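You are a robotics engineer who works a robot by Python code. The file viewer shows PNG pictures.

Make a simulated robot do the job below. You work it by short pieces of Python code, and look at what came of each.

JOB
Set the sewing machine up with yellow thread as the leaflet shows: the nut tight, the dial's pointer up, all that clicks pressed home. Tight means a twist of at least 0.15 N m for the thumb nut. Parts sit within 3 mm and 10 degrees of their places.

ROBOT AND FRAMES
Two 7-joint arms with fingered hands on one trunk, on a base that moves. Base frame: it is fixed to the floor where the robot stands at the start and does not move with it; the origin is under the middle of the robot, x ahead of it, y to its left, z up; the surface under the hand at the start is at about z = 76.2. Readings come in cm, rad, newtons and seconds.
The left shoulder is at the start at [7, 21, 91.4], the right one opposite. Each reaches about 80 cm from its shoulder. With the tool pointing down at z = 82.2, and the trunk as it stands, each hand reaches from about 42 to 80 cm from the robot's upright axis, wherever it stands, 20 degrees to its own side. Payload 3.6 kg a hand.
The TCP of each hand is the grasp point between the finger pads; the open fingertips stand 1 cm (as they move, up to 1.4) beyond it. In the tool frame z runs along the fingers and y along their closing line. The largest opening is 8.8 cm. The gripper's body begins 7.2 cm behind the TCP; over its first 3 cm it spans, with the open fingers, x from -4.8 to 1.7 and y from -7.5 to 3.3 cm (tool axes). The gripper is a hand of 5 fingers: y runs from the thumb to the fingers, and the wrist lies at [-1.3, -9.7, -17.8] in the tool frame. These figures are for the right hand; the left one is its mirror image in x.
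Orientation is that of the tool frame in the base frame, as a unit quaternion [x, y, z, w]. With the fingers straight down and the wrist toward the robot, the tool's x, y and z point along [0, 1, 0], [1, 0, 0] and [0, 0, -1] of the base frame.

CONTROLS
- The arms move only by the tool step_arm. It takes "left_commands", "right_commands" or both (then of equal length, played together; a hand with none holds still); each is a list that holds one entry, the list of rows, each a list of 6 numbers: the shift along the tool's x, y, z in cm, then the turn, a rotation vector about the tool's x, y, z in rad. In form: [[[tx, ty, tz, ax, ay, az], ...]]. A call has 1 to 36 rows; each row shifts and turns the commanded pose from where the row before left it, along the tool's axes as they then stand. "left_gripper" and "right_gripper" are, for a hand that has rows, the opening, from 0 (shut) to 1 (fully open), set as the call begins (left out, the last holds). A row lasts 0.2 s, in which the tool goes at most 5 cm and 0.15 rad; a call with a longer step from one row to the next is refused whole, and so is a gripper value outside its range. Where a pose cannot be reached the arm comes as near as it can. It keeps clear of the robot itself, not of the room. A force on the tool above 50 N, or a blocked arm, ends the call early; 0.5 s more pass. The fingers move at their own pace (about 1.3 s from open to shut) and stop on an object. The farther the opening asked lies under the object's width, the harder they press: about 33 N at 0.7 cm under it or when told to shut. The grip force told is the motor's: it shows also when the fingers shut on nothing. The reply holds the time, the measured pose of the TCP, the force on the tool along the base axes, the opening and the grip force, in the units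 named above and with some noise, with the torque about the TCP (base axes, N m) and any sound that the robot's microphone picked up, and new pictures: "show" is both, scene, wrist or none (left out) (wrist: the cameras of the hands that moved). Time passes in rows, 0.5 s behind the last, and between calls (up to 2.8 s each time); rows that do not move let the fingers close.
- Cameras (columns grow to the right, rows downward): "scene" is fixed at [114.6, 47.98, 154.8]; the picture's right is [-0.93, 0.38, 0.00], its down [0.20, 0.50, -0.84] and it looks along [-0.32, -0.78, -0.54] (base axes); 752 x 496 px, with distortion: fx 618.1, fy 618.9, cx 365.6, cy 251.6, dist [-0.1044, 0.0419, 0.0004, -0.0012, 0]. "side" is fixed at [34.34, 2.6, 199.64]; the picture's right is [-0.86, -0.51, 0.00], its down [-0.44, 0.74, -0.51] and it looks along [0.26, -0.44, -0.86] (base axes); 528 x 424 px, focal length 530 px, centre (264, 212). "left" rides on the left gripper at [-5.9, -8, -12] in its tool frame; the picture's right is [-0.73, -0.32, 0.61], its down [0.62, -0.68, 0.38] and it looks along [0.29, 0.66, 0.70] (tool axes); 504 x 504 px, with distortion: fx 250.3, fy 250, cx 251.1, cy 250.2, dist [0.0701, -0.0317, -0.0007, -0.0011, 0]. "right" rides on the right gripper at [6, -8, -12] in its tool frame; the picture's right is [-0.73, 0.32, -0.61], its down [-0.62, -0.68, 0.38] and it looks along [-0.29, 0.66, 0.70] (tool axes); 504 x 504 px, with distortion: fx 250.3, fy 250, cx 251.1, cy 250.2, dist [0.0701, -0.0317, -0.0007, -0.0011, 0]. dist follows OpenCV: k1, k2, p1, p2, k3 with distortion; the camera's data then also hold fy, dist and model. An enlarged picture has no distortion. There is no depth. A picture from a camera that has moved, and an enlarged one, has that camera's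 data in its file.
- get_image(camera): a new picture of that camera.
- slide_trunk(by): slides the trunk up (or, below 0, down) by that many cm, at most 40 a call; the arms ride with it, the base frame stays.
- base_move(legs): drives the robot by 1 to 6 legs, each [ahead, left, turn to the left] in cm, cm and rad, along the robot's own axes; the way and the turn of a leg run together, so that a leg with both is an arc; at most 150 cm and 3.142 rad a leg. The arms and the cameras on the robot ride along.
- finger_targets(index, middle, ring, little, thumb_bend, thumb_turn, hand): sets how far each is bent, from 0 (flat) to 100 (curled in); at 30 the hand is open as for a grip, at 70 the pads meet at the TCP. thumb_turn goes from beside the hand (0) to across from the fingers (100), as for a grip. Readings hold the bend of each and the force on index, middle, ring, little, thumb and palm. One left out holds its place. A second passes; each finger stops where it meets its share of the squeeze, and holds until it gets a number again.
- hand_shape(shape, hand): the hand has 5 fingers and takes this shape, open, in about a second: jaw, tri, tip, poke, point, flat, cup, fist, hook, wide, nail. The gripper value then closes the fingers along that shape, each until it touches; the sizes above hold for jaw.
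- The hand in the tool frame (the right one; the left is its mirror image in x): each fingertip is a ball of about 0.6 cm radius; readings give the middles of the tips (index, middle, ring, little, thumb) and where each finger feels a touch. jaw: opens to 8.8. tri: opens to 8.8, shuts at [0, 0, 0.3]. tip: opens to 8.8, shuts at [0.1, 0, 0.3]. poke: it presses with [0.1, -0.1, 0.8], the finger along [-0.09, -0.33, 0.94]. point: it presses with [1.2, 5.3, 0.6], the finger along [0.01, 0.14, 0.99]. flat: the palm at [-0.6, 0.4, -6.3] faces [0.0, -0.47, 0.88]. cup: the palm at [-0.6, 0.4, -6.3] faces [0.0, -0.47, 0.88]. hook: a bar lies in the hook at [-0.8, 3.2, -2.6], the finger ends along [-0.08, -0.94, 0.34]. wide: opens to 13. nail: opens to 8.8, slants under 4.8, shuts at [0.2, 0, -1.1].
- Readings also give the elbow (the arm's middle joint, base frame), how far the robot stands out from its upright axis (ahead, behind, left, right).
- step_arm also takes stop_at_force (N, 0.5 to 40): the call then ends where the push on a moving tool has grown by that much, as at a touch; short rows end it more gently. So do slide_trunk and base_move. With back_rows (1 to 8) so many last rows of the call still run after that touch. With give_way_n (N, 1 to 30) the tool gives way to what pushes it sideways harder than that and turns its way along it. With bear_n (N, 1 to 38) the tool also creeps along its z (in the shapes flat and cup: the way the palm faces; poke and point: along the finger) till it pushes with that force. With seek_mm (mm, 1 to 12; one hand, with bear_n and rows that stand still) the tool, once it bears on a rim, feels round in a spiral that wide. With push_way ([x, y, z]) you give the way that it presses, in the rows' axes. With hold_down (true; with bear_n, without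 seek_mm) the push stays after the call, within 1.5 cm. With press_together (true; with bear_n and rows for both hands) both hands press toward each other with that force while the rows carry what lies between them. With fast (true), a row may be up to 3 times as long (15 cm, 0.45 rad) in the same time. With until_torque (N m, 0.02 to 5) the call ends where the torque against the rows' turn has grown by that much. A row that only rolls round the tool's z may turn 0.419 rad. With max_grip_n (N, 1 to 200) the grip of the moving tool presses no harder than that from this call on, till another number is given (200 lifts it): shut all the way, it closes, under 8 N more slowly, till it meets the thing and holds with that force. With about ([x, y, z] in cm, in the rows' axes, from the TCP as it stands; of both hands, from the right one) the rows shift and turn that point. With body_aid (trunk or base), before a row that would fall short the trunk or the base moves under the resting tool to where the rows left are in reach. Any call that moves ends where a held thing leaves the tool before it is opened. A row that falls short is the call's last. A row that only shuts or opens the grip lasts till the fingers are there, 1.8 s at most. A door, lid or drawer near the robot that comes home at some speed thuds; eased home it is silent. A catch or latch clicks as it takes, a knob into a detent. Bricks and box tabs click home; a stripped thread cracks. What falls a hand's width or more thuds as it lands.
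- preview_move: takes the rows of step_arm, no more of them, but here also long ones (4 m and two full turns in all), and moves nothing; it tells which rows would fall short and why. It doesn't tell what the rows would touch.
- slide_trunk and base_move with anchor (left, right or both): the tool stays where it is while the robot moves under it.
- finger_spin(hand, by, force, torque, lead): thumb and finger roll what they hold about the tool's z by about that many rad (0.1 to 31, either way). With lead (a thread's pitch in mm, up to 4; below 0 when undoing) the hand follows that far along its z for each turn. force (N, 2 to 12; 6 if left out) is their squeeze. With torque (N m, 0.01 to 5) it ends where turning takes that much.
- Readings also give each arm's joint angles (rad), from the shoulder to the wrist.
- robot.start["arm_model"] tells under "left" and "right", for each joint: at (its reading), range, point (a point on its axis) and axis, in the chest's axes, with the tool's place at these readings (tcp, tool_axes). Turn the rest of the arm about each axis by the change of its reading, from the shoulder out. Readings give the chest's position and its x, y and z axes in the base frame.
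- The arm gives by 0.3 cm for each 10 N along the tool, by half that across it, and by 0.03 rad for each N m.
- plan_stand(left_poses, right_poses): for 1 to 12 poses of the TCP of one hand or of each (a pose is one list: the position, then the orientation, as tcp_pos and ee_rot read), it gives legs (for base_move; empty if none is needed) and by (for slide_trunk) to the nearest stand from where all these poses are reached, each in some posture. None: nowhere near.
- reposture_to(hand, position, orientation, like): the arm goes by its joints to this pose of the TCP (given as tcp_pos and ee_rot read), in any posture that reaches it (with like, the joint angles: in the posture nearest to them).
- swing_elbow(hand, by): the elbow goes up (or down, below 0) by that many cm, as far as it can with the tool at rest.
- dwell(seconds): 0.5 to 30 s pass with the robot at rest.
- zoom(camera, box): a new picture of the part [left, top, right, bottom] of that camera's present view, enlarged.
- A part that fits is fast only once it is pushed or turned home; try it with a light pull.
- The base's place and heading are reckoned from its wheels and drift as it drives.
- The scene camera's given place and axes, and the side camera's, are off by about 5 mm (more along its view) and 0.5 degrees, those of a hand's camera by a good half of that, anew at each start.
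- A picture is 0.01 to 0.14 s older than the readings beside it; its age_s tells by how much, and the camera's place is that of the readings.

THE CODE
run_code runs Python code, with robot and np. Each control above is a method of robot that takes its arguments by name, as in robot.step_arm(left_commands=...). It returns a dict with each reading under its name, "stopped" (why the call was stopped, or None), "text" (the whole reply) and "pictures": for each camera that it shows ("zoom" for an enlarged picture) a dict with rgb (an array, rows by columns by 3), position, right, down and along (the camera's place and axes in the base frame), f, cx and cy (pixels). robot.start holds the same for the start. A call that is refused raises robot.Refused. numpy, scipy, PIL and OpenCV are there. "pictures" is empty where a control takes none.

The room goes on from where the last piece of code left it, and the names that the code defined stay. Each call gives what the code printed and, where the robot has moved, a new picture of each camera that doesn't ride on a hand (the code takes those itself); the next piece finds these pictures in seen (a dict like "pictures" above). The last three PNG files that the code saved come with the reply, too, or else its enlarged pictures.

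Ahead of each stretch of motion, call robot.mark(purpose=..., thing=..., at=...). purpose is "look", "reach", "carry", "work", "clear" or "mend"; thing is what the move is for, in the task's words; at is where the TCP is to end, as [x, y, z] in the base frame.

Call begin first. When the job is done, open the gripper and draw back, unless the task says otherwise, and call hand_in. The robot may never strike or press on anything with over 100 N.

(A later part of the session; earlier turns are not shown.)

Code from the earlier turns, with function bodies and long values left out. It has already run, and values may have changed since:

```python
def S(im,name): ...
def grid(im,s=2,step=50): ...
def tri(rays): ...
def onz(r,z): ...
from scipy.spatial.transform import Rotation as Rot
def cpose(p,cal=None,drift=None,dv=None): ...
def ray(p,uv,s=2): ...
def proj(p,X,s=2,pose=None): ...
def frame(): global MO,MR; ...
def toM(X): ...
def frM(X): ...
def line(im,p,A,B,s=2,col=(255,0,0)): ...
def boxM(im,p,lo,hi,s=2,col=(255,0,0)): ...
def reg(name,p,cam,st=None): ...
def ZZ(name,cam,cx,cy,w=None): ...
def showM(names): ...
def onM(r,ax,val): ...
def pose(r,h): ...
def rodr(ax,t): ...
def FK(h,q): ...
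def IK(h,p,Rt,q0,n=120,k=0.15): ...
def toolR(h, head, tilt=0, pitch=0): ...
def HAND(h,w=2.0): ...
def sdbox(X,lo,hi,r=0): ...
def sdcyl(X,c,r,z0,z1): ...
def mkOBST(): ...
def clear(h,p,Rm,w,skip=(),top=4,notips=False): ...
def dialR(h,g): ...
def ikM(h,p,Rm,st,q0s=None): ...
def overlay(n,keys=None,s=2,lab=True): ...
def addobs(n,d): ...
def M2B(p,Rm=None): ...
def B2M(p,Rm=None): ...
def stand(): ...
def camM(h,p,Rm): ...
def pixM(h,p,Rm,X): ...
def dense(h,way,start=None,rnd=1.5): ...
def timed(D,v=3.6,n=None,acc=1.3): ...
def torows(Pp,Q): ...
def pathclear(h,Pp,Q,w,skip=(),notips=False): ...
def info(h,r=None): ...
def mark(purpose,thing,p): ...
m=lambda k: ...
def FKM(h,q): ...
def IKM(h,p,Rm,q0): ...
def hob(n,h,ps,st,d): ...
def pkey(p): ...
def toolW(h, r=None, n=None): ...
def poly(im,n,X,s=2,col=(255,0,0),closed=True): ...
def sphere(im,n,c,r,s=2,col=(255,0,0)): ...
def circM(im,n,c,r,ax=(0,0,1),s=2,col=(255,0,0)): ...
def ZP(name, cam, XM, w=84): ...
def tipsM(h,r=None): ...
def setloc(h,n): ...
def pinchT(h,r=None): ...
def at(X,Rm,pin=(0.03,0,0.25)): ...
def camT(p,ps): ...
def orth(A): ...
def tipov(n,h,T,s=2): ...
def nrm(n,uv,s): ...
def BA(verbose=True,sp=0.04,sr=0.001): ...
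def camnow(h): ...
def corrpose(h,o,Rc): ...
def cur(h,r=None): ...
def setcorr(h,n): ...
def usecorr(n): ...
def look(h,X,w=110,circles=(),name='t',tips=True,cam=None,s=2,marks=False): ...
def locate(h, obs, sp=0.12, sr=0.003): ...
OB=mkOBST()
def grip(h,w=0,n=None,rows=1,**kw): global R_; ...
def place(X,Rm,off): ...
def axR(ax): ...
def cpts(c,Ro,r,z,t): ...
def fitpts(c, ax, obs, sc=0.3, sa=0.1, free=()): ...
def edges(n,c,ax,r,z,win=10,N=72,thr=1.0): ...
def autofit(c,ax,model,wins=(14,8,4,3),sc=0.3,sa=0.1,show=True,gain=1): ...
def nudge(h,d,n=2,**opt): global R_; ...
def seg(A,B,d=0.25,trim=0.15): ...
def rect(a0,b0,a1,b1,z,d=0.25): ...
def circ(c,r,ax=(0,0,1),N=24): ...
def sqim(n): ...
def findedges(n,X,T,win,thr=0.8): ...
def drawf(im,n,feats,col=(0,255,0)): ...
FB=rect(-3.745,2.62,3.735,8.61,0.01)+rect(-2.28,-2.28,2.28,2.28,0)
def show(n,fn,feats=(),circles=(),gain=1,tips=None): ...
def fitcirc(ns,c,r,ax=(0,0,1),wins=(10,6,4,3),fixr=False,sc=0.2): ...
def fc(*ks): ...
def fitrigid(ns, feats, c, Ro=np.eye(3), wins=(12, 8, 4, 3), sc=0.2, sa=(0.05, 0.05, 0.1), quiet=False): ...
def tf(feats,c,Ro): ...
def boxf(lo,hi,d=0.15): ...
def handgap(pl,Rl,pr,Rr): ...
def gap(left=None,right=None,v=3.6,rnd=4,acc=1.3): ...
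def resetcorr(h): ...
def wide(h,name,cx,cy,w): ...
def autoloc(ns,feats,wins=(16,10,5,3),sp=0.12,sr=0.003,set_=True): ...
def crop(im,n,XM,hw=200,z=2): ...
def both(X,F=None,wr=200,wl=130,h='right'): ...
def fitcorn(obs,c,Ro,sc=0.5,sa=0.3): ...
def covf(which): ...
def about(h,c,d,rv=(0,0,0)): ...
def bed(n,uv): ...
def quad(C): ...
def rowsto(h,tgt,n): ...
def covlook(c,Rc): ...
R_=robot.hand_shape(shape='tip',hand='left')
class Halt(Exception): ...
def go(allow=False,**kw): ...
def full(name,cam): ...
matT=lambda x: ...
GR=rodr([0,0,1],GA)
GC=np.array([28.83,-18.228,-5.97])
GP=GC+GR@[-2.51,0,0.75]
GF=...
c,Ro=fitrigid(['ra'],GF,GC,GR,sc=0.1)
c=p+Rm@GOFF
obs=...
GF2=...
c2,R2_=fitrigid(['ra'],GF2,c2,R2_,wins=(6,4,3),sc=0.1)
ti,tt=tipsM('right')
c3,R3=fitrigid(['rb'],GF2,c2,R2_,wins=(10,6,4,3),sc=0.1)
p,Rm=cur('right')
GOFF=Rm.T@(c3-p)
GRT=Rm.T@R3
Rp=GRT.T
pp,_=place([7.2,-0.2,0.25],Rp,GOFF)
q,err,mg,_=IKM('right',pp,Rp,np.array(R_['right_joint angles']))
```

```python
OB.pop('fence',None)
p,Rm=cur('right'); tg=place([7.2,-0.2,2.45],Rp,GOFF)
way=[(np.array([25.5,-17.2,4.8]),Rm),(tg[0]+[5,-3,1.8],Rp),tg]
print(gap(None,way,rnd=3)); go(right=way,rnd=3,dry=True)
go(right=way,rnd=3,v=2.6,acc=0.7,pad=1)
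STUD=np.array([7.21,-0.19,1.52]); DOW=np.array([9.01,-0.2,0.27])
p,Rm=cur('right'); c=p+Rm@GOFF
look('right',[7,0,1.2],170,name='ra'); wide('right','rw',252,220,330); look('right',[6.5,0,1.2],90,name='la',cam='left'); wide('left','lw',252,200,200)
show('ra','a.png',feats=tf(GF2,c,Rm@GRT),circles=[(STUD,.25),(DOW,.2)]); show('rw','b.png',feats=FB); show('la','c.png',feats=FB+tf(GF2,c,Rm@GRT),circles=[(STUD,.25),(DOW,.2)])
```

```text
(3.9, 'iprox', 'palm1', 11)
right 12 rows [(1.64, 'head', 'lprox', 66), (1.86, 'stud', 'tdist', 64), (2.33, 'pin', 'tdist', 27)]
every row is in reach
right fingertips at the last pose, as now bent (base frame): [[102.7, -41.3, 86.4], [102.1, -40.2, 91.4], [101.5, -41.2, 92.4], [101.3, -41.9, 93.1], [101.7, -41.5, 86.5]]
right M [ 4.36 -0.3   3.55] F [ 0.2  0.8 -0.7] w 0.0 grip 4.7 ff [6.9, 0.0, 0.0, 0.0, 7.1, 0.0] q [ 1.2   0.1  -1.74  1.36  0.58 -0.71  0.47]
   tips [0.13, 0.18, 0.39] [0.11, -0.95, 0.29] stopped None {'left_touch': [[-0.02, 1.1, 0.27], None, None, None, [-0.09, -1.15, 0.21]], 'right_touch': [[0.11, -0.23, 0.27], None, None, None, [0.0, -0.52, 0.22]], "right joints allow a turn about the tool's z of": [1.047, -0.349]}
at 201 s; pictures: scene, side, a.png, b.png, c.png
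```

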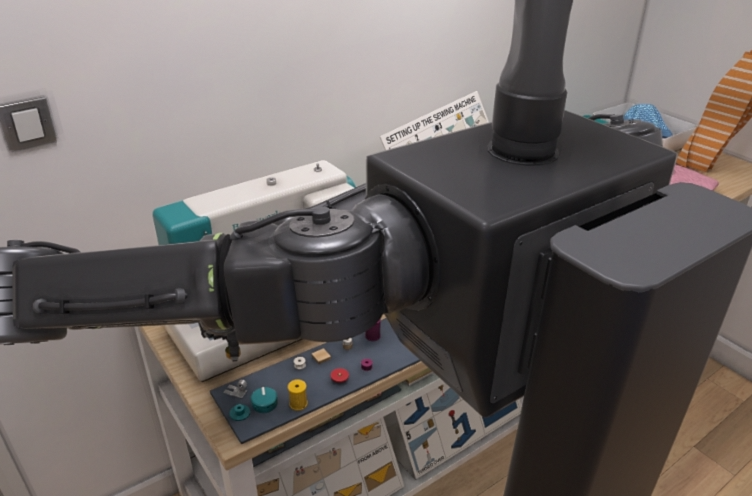

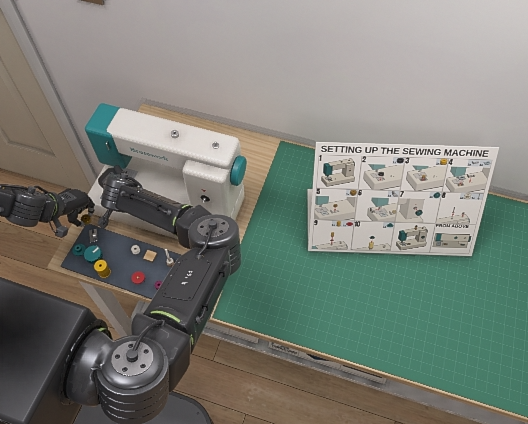

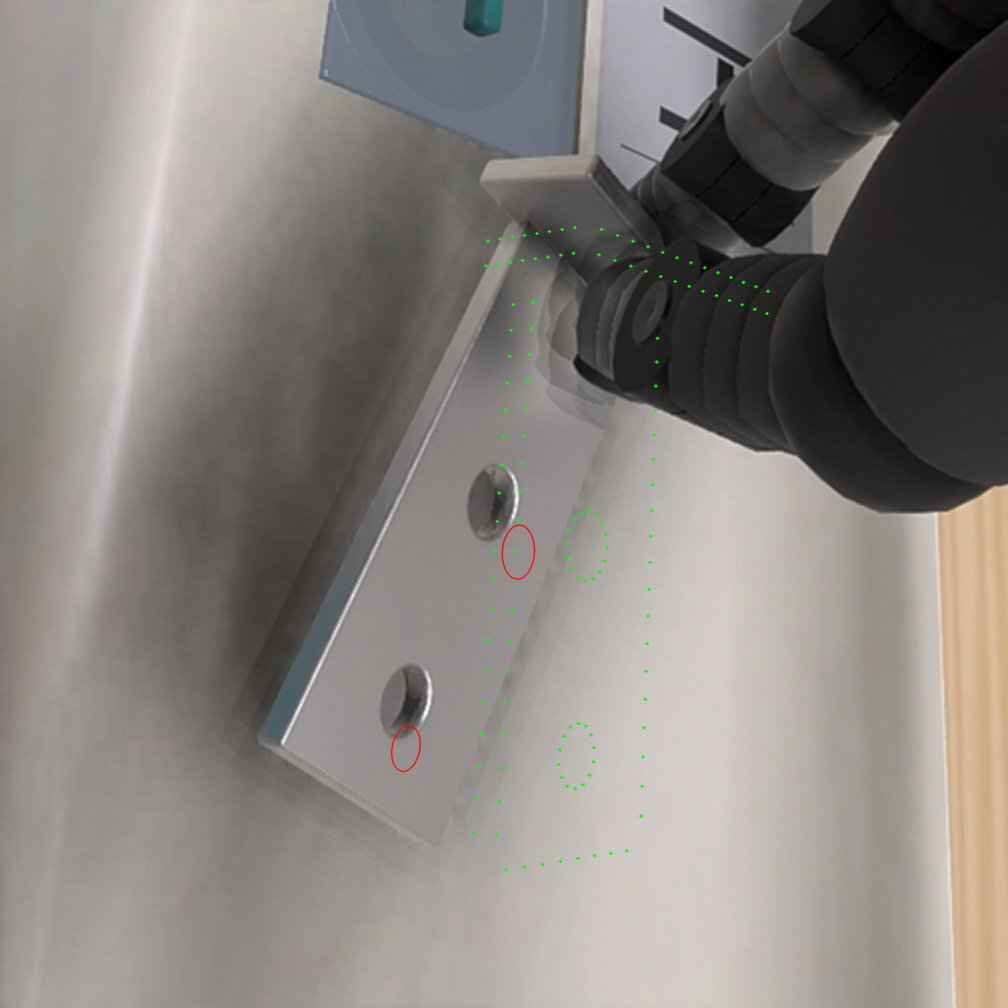

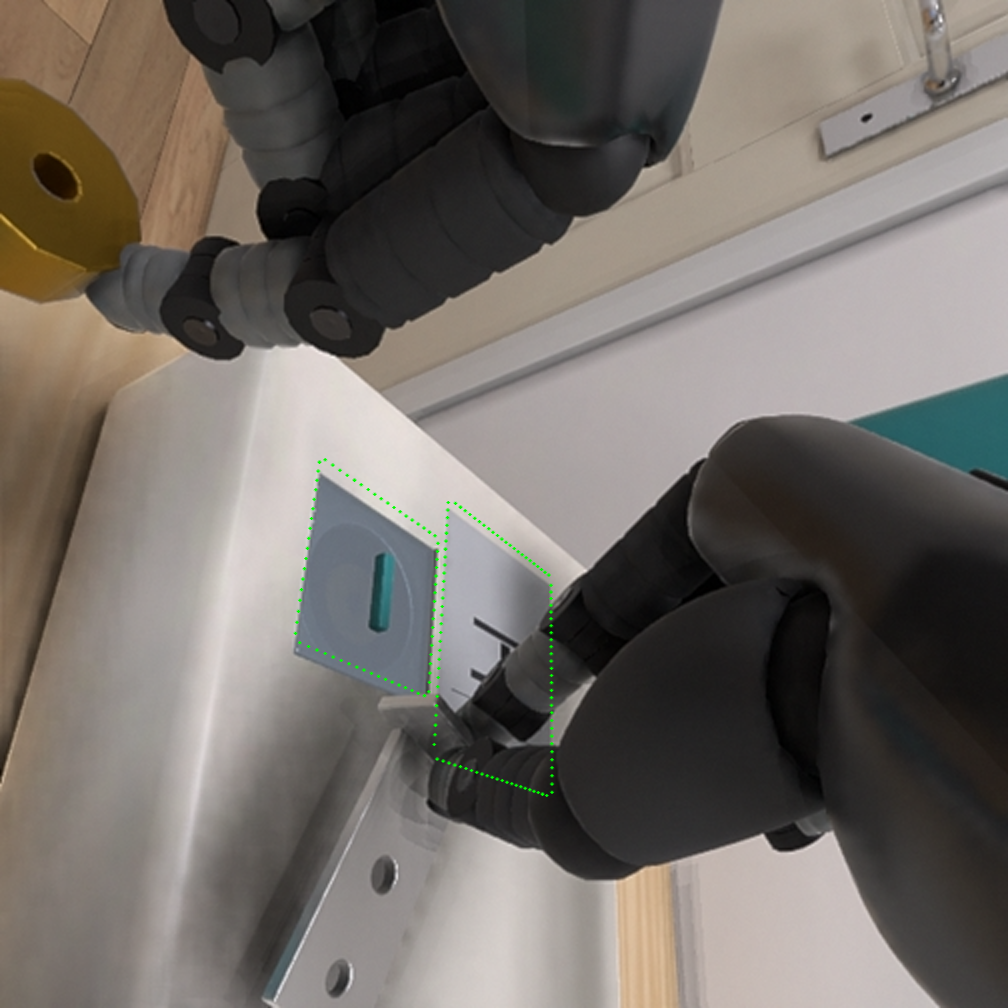

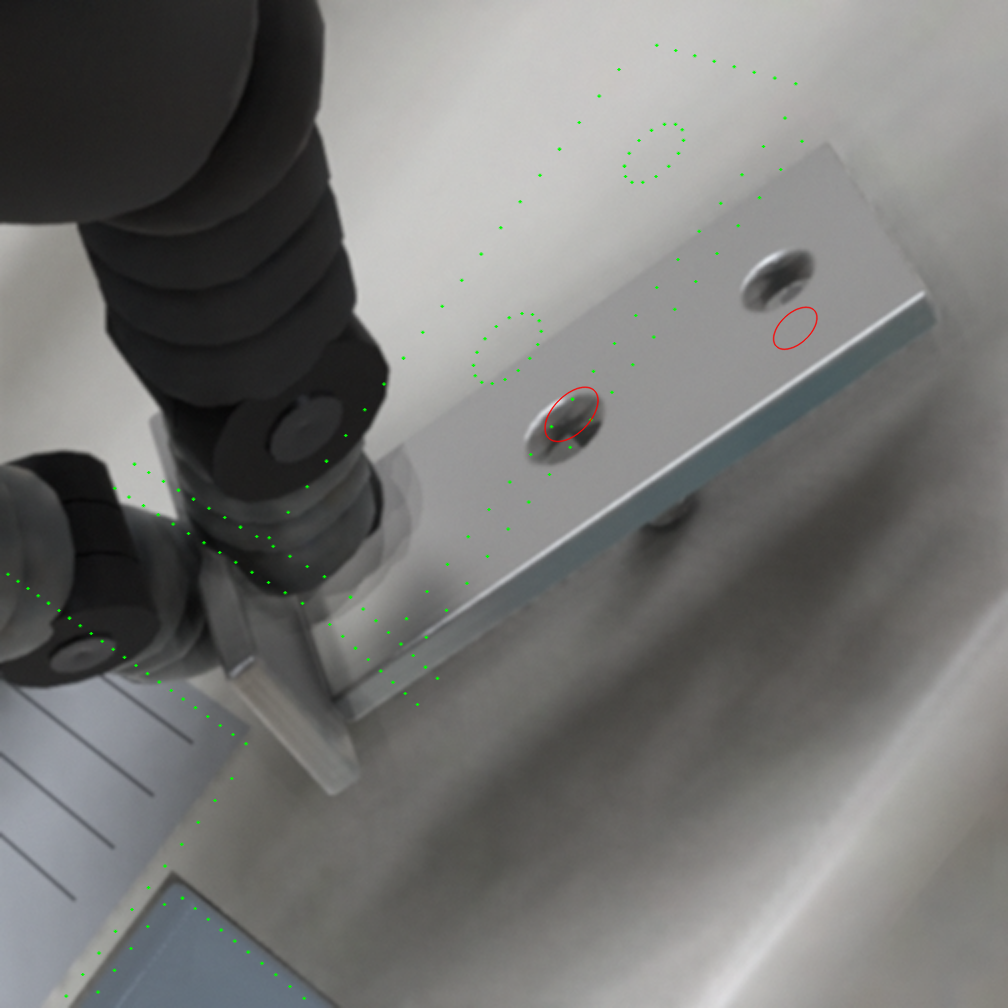

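```python
def relocate(Xr=(0,1.5,0),wr=170,wl=110,F=None):
    F=FB if F is None else F
    look('right',Xr,wr,name='rm',cam='right'); look('right',Xr,wl,name='lm',cam='left')
    autoloc('rm',F,wins=(22,14,8,4,3)); autoloc('lm',F,wins=(22,14,8,4,3))
relocate()
for n in('ra','la'): usecorr(n)
show('rm','a.png',feats=FB); show('lm','b.png',feats=FB)
obs=[('ra',(2.62,-1.06,0),(283,742)),('ra',(2.62,1.06,0),(441,843)),('ra',(0,0,0),(494,502)),('ra',(1.8,0,0),(407,700)),('ra',(-2.63,-1.67,1.12),(595,154)),('ra',(-2.39,-1.67,-0.25),(480,182)),
('la',(0,0,0),(565,426)),('la',(1.8,0,0),(777,280)),('la',(2.62,1.06,0),(828,142)),('la',(2.62,-1.06,0),(925,293)),('la',(-2.63,-1.67,1.12),(230,675)),('la',(-2.63,-1.67,-0.25),(334,796))]
c2,R2_=fitcorn(obs,c,rodr([0,0,1],np.radians(-20)))
c2,R2_=fitrigid(['ra','la'],GF2,c2,R2_,wins=(6,4,3),sc=0.1); print(Rot.from_matrix(R2_).as_euler('ZYX',degrees=True))
show('la','c.png',feats=FB+tf(GF2,c2,R2_),circles=[(STUD,.25),(DOW,.2),(STUD*[1,1,0],.25)])
```

```text
right located: inliers 100 / 105 of 176; corr right tcp shift [-0.255 -0.082  0.069] total [-0.29 -0.06 -0.15] [-0.08  0.08  0.09]
left located: inliers 93 / 100 of 176; corr left tcp shift [-0.13  -0.012 -0.094] total [ 0.02  0.01 -0.01] [-0.13  0.1  -0.03]
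centre [ 6.6   -1.583  2.363] rot [  0.3   5.5 -23.3] res [-2.7  7.9 -2.2 10.1  1.1 -2.   1.3  0.2  5.  -1.6  0.5 -1.3 -3.4  7.
 -3.1  4.7 -0.8 -1.7  0.5  0.4 -1.5  4.1  0.7 -2.4]
centre [ 6.609 -1.697  2.421] rot deg [ -0.03   4.   -24.82] inl 146 / 185
[-24.85907438   3.8685776   -0.8843921 ]
at 201 s; pictures: a.png, b.png, c.png
```

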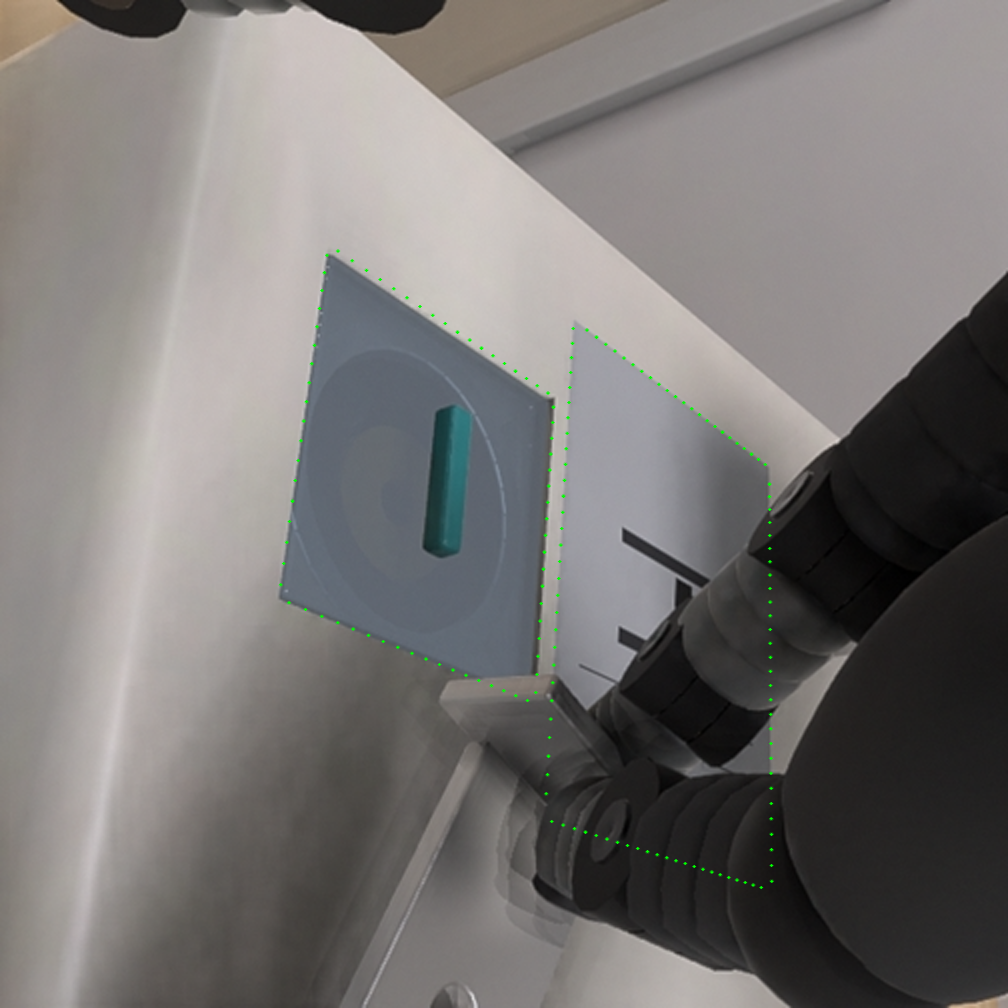

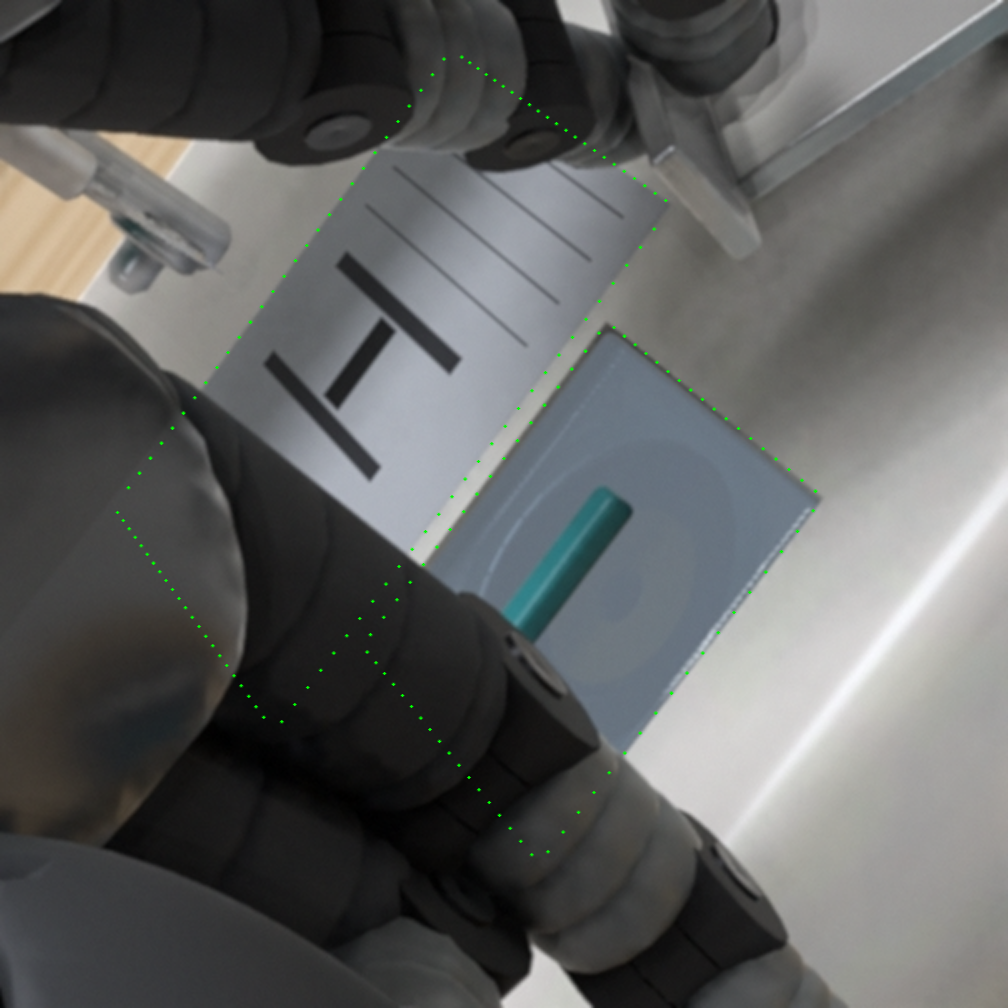

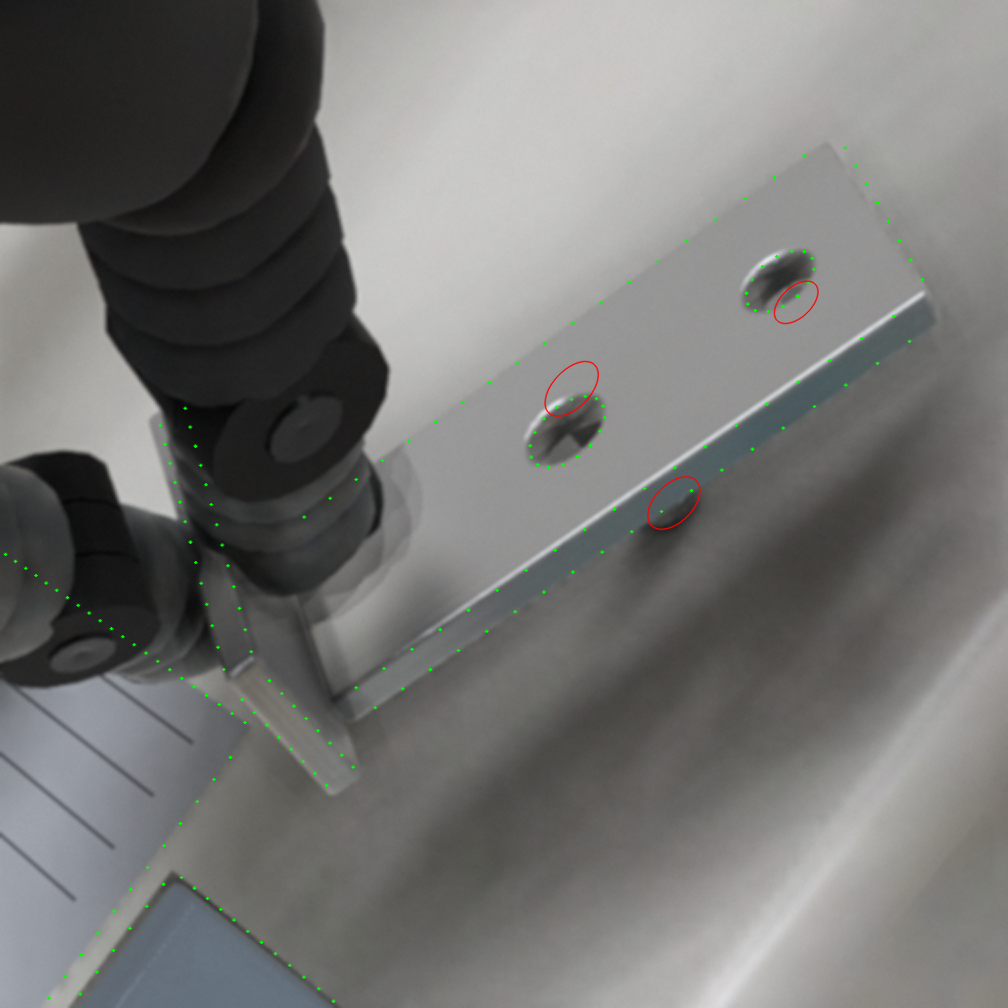

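```python
def hold(h,c,Ro):
    p,Rm=cur(h); return Rm.T@(c-p),Rm.T@Ro
def pred(h,H):
    p,Rm=cur(h); return p+Rm@H[0],Rm@H[1]
def aim(H,c,Ro=np.eye(3)):
    Rm=Ro@H[1].T; return (np.array(c,float)-Rm@H[0],Rm)
HG=hold('right',c2,R2_)
tg=aim(HG,[7.21,-0.19,2.2]); go(right=[tg],dry=True)
go(right=[tg],v=2.0,acc=0.8,pad=1)
def meas_guide(wins=(16,10,6,4,3),s=True):
    global HG
    relocate()
    c,Ro=pred('right',HG)
    look('right',c+[0,0,-0.5],170,name='ra'); look('right',c+[0,0,-0.6],84,name='la',cam='left')
    c,Ro=fitrigid(['ra','la'],GF2,c,Ro,wins=wins,sc=0.15,sa=(0.05,0.05,0.1)); HG=hold('right',c,Ro)
    print('euler',Rot.from_matrix(Ro).as_euler('ZYX',degrees=True).round(1))
    C=[(STUD,.25),(DOW,.2),(STUD*[1,1,0],.25)]
    show('ra','a.png',feats=tf(GF2,c,Ro),circles=C); show('la','b.png',feats=FB+tf(GF2,c,Ro),circles=C)
    return c,Ro
c,Ro=meas_guide()
```

```text
right 7 rows [(1.18, 'head', 'lprox', 14), (1.91, 'stud', 'tdist', 26), (2.35, 'bed', 'idist', 26)]
every row is in reach
right fingertips at the last pose, as now bent (base frame): [[102.6, -41.5, 85.9], [101.9, -40.7, 91.0], [101.9, -41.8, 92.1], [102.0, -42.6, 92.8], [101.5, -42.0, 86.0]]
right M [ 4.27 -0.13  3.28] F [-0.6  0.   0.3] w 0.0 grip 4.7 ff [6.6, 0.0, 0.0, 0.0, 6.6, 0.1] q [ 1.38  0.06 -1.98  1.22  1.39 -0.37 -0.38]
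   tips [0.13, 0.18, 0.39] [-0.1, -0.83, 0.29] stopped None {'left_touch': [[0.03, 1.16, 0.39], None, None, None, [0.05, -1.2, 0.18]], 'right_touch': [[0.07, -0.27, 0.32], None, None, None, [-0.05, -0.39, 0.12]], "right joints allow a turn about the tool's z of": [0.0, 0.0]}
right located: inliers 91 / 97 of 176; corr right tcp shift [0.143 0.042 0.006] total [-0.14 -0.02 -0.14] [-0.14  0.03 -0.04]
left located: inliers 103 / 114 of 176; corr left tcp shift [-0.006  0.045 -0.047] total [ 0.02  0.05 -0.06] [-0.08  0.11 -0.08]
centre [ 7.327 -0.072  2.201] rot deg [ 2.68  0.99 -0.37] inl 66 / 89
euler [-0.3  1.   2.7]
at 203 s; pictures: scene, side, a.png, b.png
```

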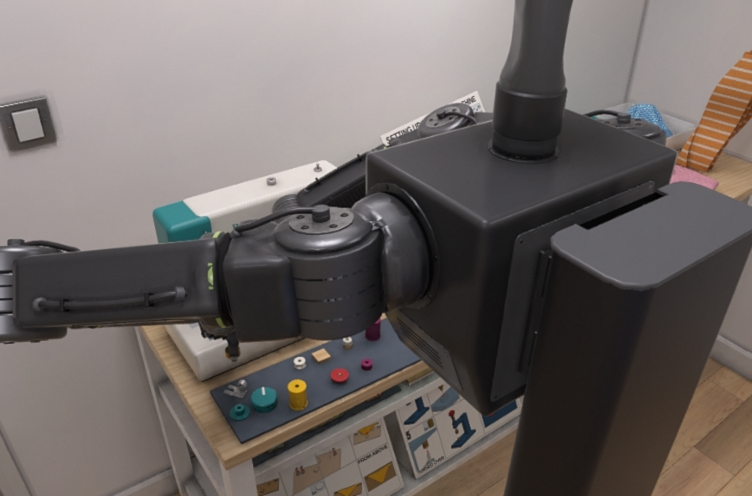

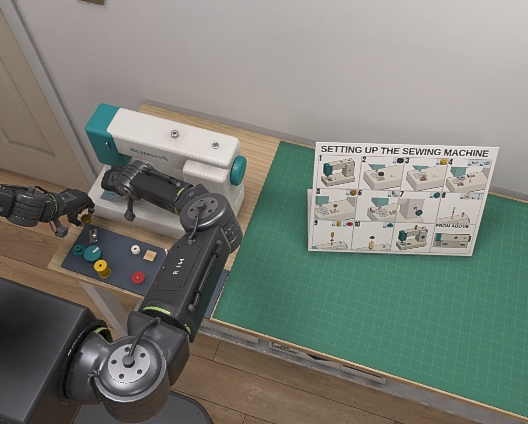

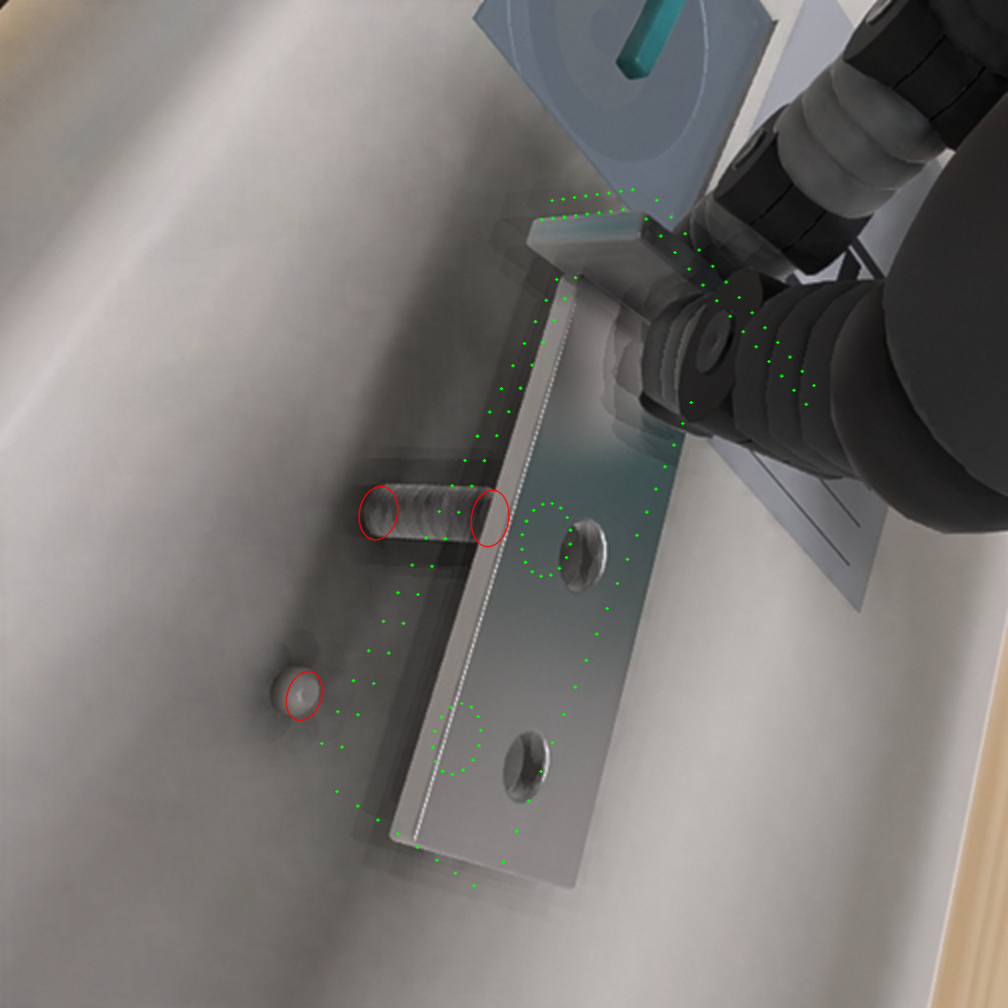

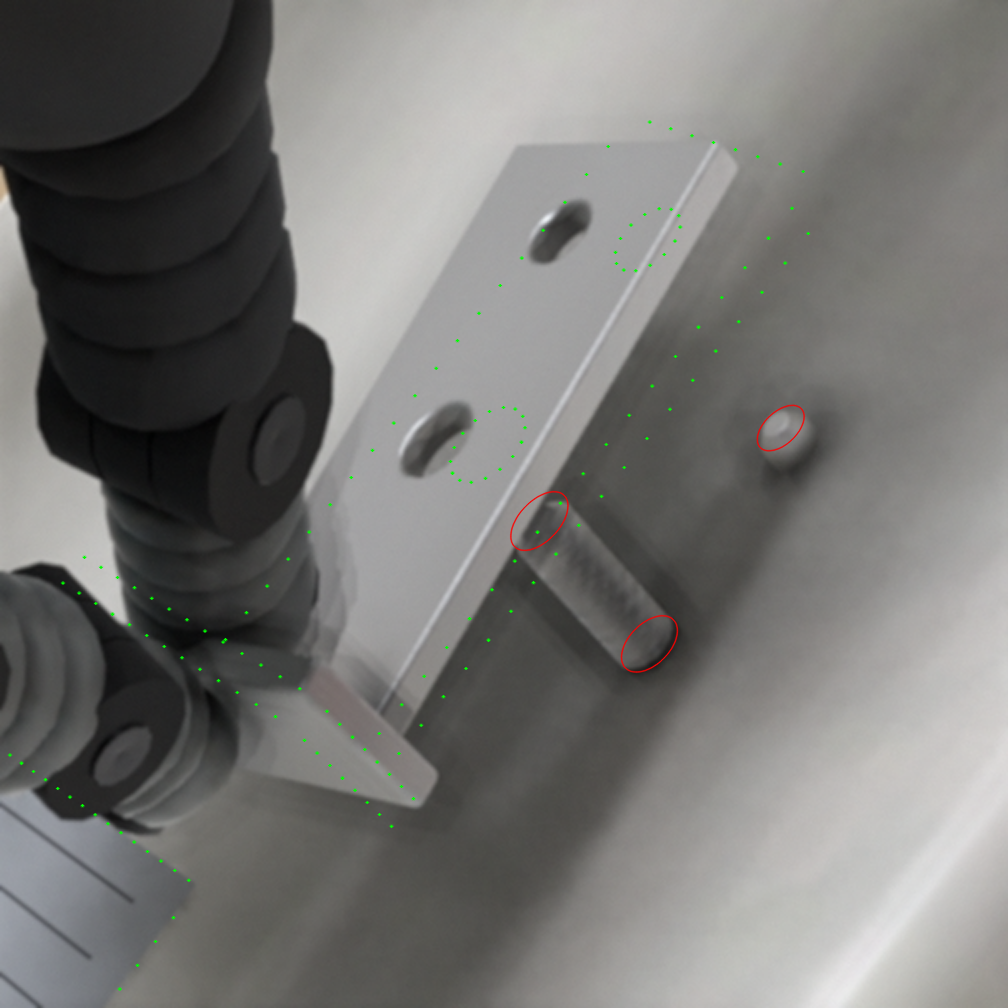

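```python
obs=[('ra',(2.62,-1.06,0),(415,842)),('ra',(2.62,1.06,0),(574,887)),('ra',(0,0,0),(583,555)),('ra',(1.8,0,0),(527,766)),('ra',(-2.63,-1.67,1.12),(646,212)),('ra',(-2.39,-1.67,-0.25),(527,244)),
('la',(0,0,0),(436,439)),('la',(1.8,0,0),(560,232)),('la',(2.62,1.06,0),(517,145)),('la',(2.62,-1.06,0),(717,141)),('la',(-2.39,-1.67,-0.25),(440,775)),('la',(-2.63,-1.67,-0.25),(418,808))]
c2,R2_=fitcorn(obs,c,rodr([0,0,1],np.radians(10)))
GF2=circ([0,0,0],0.315,N=16)+circ([1.8,0,0],0.265,N=14)+seg([-1.3,1.06,0],[2.6,1.06,0])+seg([-2.3,-1.06,0],[2.6,-1.06,0])+seg([2.6,-1.06,0],[2.6,1.06,0])+seg([-2.3,-1.06,-0.25],[2.6,-1.06,-0.25])+seg([-2.63,-1.67,-0.25],[-2.63,-1.67,1.12],0.15)
c2,R2_=fitrigid(['ra','la'],GF2,c2,R2_,wins=(6,4,3),sc=0.1); print(Rot.from_matrix(R2_).as_euler('ZYX',degrees=True)); HG=hold('right',c2,R2_)
C=[(STUD,.25),(DOW,.2),(STUD*[1,1,0],.25)]
show('ra','a.png',feats=tf(GF2,c2,R2_),circles=C); show('la','b.png',feats=FB+tf(GF2,c2,R2_),circles=C)
x,e=tri([ray('ra',(300,695)),ray('la',(778,429))]); print('dowel apex',toM(x),e)
ti,tt=tipsM('right'); print('tips in guide frame',R2_.T@(ti-c2),R2_.T@(tt-c2))
```

```text
centre [7.177 0.451 2.207] rot [ 0.   0.4 11.4] res [-1.   2.5  0.4  4.2  0.5 -1.9  0.1 -3.1 -0.8 -0.8  0.5 -0.5 -1.2  5.1
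 -1.6  3.5  1.3 -3.   0.6 -1.2 -2.3  0.1  2.3 -3.3]
centre [7.207 0.443 2.209] rot deg [ 0.62  0.34 10.93] inl 108 / 129
[10.92981238  0.27474048  0.64342687]
dowel apex [ 9.00675732 -0.19623061  0.24723991] [np.float64(0.02354462410338391), np.float64(0.02354462410338506)]
tips in guide frame [-3.02757104  0.07128737  0.65685548] [-1.99984252  0.04714307  0.81869226]
at 203 s; pictures: a.png, b.png
```

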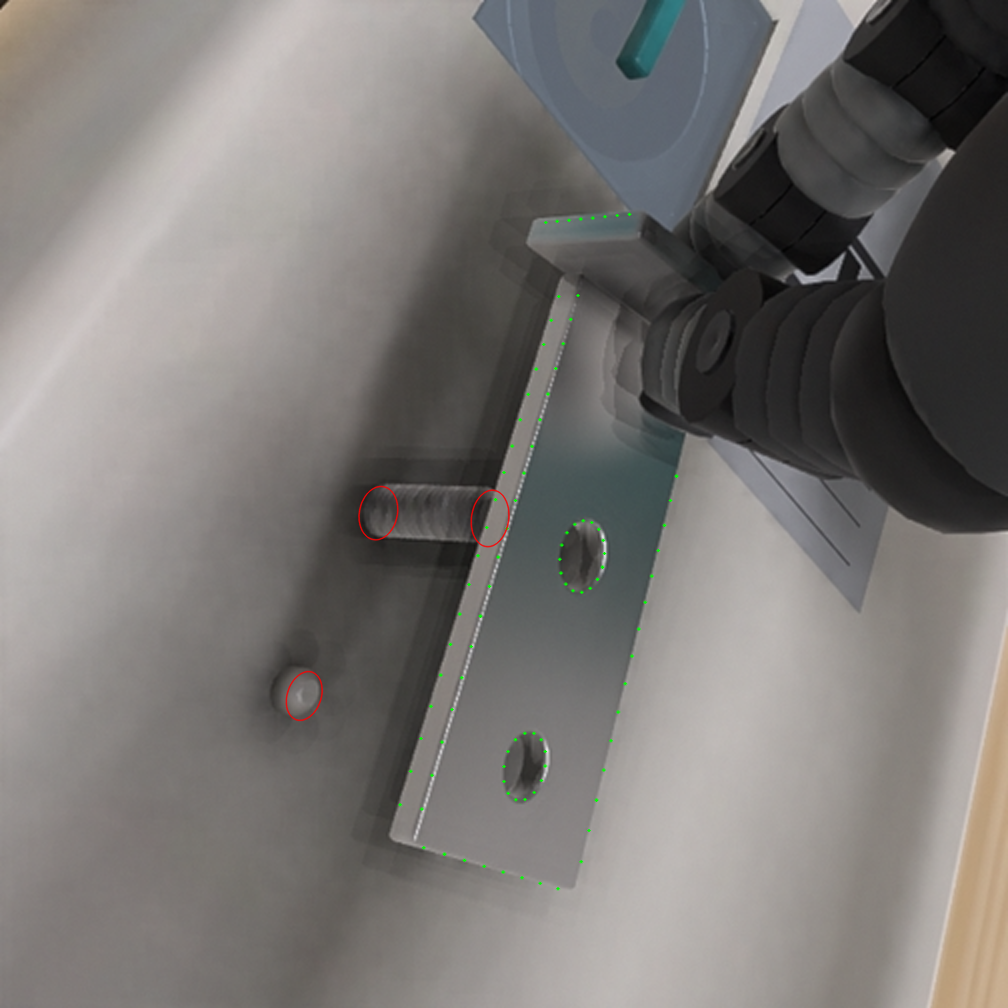

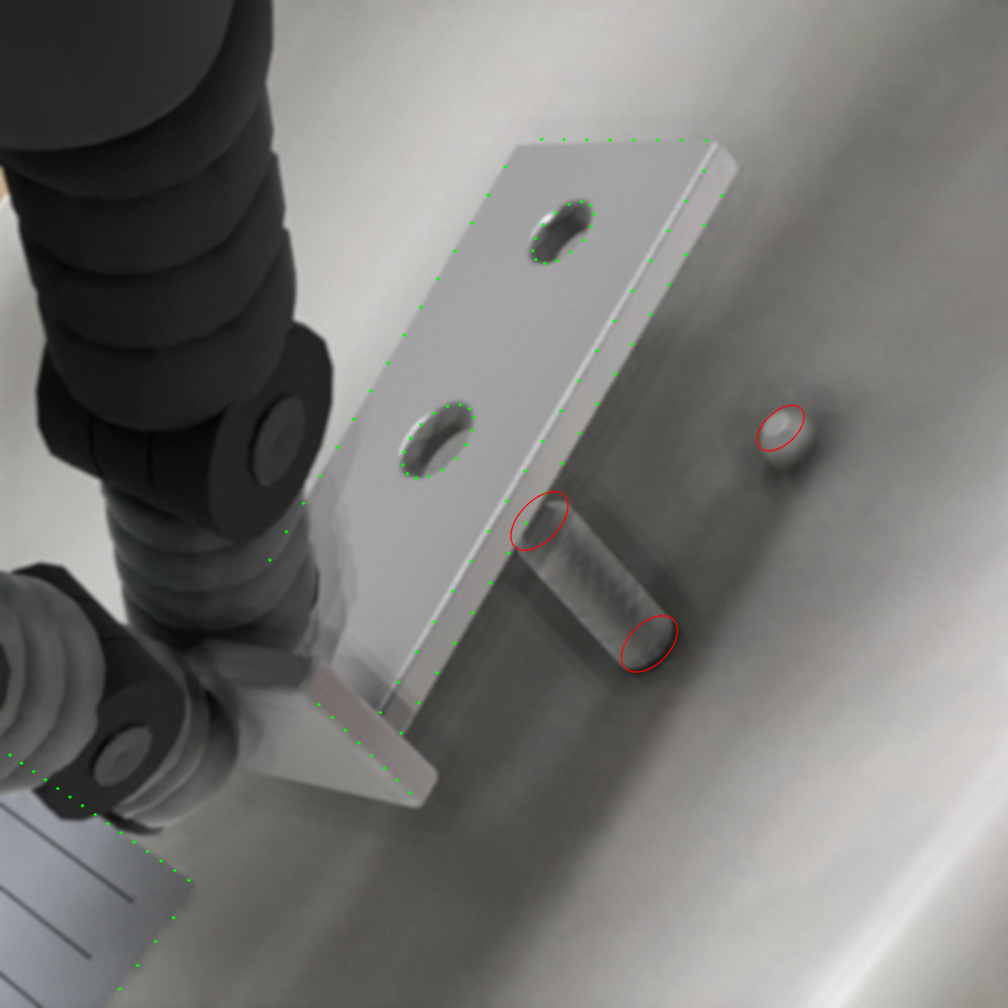

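```python
tg=aim(HG,[7.21,-0.19,2.0])
go(right=[tg],v=0.7,acc=0.2,pad=1)
def meas_guide():
    global HG
    relocate()
    c,Ro=pred('right',HG); ti,tt=tipsM('right')
    look('right',c+[0,0,-0.5],170,name='ra'); look('right',c+[0,0,-0.6],84,name='la',cam='left')
    pv=c+Ro@[-2.51,0,0.7]; X=np.array([f[0] for f in GF2]);T=np.array([f[1] for f in GF2]); best=[]
    for y in np.radians(np.arange(-14,14.1,2)):
        Q=rodr([0,0,1],y); c_,R1=fitrigid(['ra','la'],GF2,pv+Q@(c-pv),Q@Ro,wins=(10,6,4),sc=0.15,quiet=True); k=0
        for n in('ra','la'):
            ok,Qe,Nn=findedges(n,c_+X@R1.T,T@R1.T,4); k+=(ok&(abs(((proj(n,frM(c_+X@R1.T))-Qe)*Nn).sum(1))<1.5)).sum()
        best.append((k,c_,R1))
    k,c,Ro=max(best,key=lambda t:t[0]); c,Ro=fitrigid(['ra','la'],GF2,c,Ro,wins=(4,3),sc=0.15); HG=hold('right',c,Ro)
    print('euler',Rot.from_matrix(Ro).as_euler('ZYX',degrees=True).round(1),k)
    show('ra','a.png',feats=tf(GF2,c,Ro),circles=C); show('la','b.png',feats=FB+tf(GF2,c,Ro),circles=C)
    return c,Ro
c,Ro=meas_guide()
```

```text
right M [ 4.28 -0.16  3.06] F [-1.1 -0.5 -0.2] w 0.0 grip 5.0 ff [6.2, 0.0, 0.0, 0.0, 6.3, 0.0] q [ 1.34  0.06 -1.92  1.27  0.99 -0.49  0.1 ]
   tips [0.06, 0.27, 0.39] [-0.1, -0.83, 0.29] stopped None {'left_touch': [[-0.04, 1.1, 0.28], None, None, None, [0.0, -1.22, 0.22]], 'right_touch': [[0.14, -0.14, 0.31], None, None, None, [-0.12, -0.39, 0.14]], "right joints allow a turn about the tool's z of": [1.222, 0.0]}
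right located: inliers 97 / 111 of 176; corr right tcp shift [ 0.083 -0.039 -0.012] total [-0.06 -0.06 -0.15] [-0.08  0.01  0.07]
left located: inliers 96 / 107 of 176; corr left tcp shift [-0.004 -0.001  0.003] total [ 0.01  0.05 -0.05] [-0.06  0.13 -0.08]
centre [ 7.171 -0.278  2.075] rot deg [-0.    0.5   2.41] inl 125 / 150
euler [2.4 0.5 0. ] 114
at 206 s; pictures: scene, side, a.png, b.png
```

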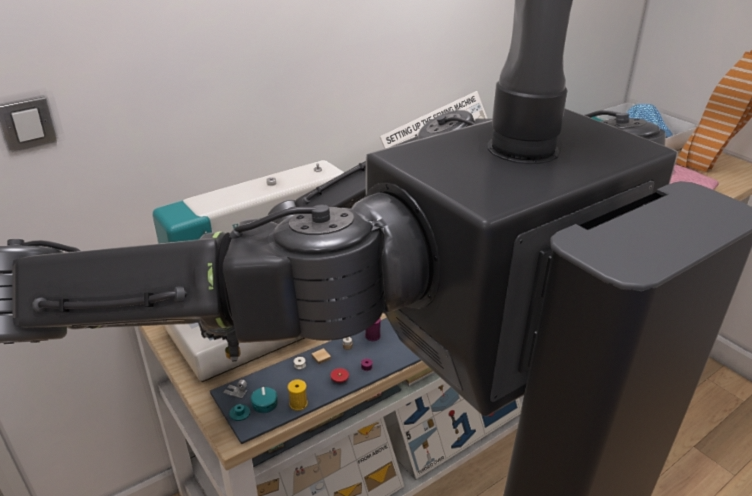

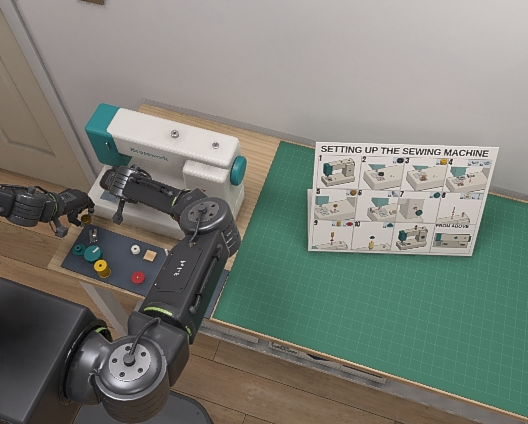

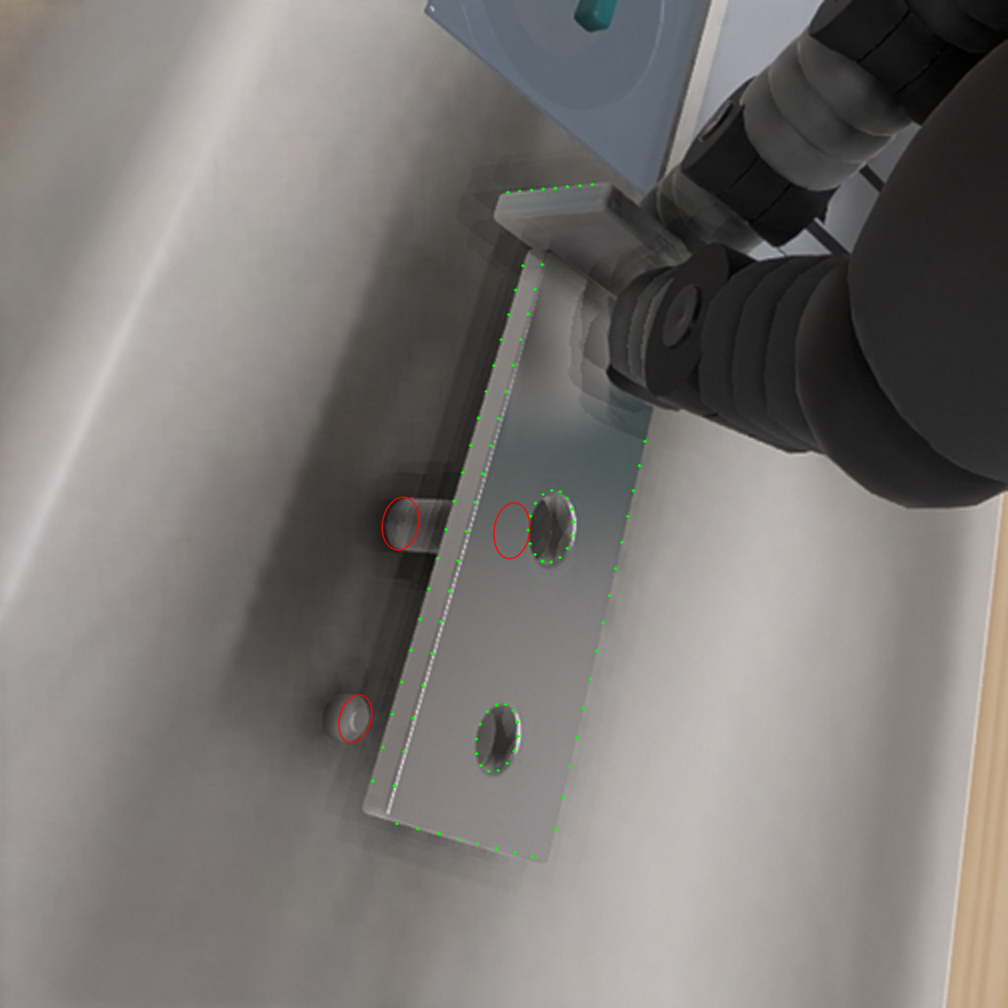

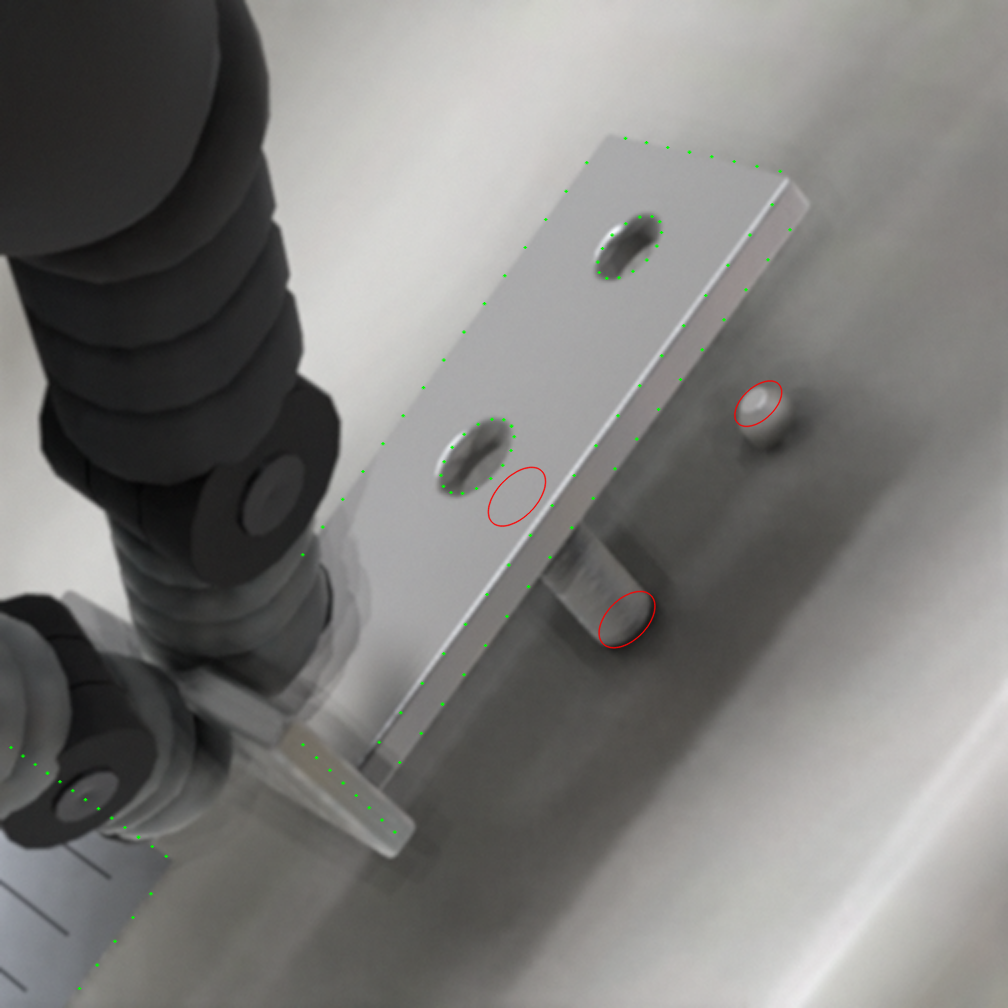

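```python
t1=aim(HG,[7.215,-0.19,1.93]); t2=aim(HG,[7.215,-0.19,0.85])
p,Rm=cur('right')
D=[rowsto('right',t1,3)]
r2=(t1[1].T@(t2[0]-t1[0])/6).tolist()+[0,0,0]
R_=robot.step_arm(right_commands=[D[0]+[r2]*6+[[0.]*6]],stop_at_force=2.0); info('right')
c,Ro=meas_guide()
```

```text
right M [4.55 0.1  1.95] F [ 0.  -0.4 -0.2] w 0.0 grip 5.0 ff [6.4, 0.1, 0.0, 0.1, 6.3, 0.0] q [ 1.3   0.04 -1.91  1.23  0.92 -0.51  0.16]
   tips [0.06, 0.27, 0.39] [-0.1, -0.83, 0.29] stopped None {'left_touch': [[0.0, 1.1, 0.37], None, None, None, [-0.04, -1.19, 0.17]], 'right_touch': [[0.11, -0.11, 0.35], None, None, None, [-0.1, -0.37, 0.19]], "right joints allow a turn about the tool's z of": [1.222, 0.0]}
right located: inliers 85 / 95 of 176; corr right tcp shift [-0.1   -0.056 -0.057] total [-0.16 -0.12 -0.21] [-0.21  0.02  0.03]
left located: inliers 79 / 93 of 176; corr left tcp shift [ 0.043 -0.049  0.054] total [0.06 0.   0.  ] [-0.13  0.15 -0.07]
centre [ 7.271 -0.274  0.997] rot deg [-0.8  -1.22 -2.47] inl 123 / 142
euler [-2.5 -1.2 -0.8] 111
at 208 s; pictures: scene, side, a.png, b.png
```

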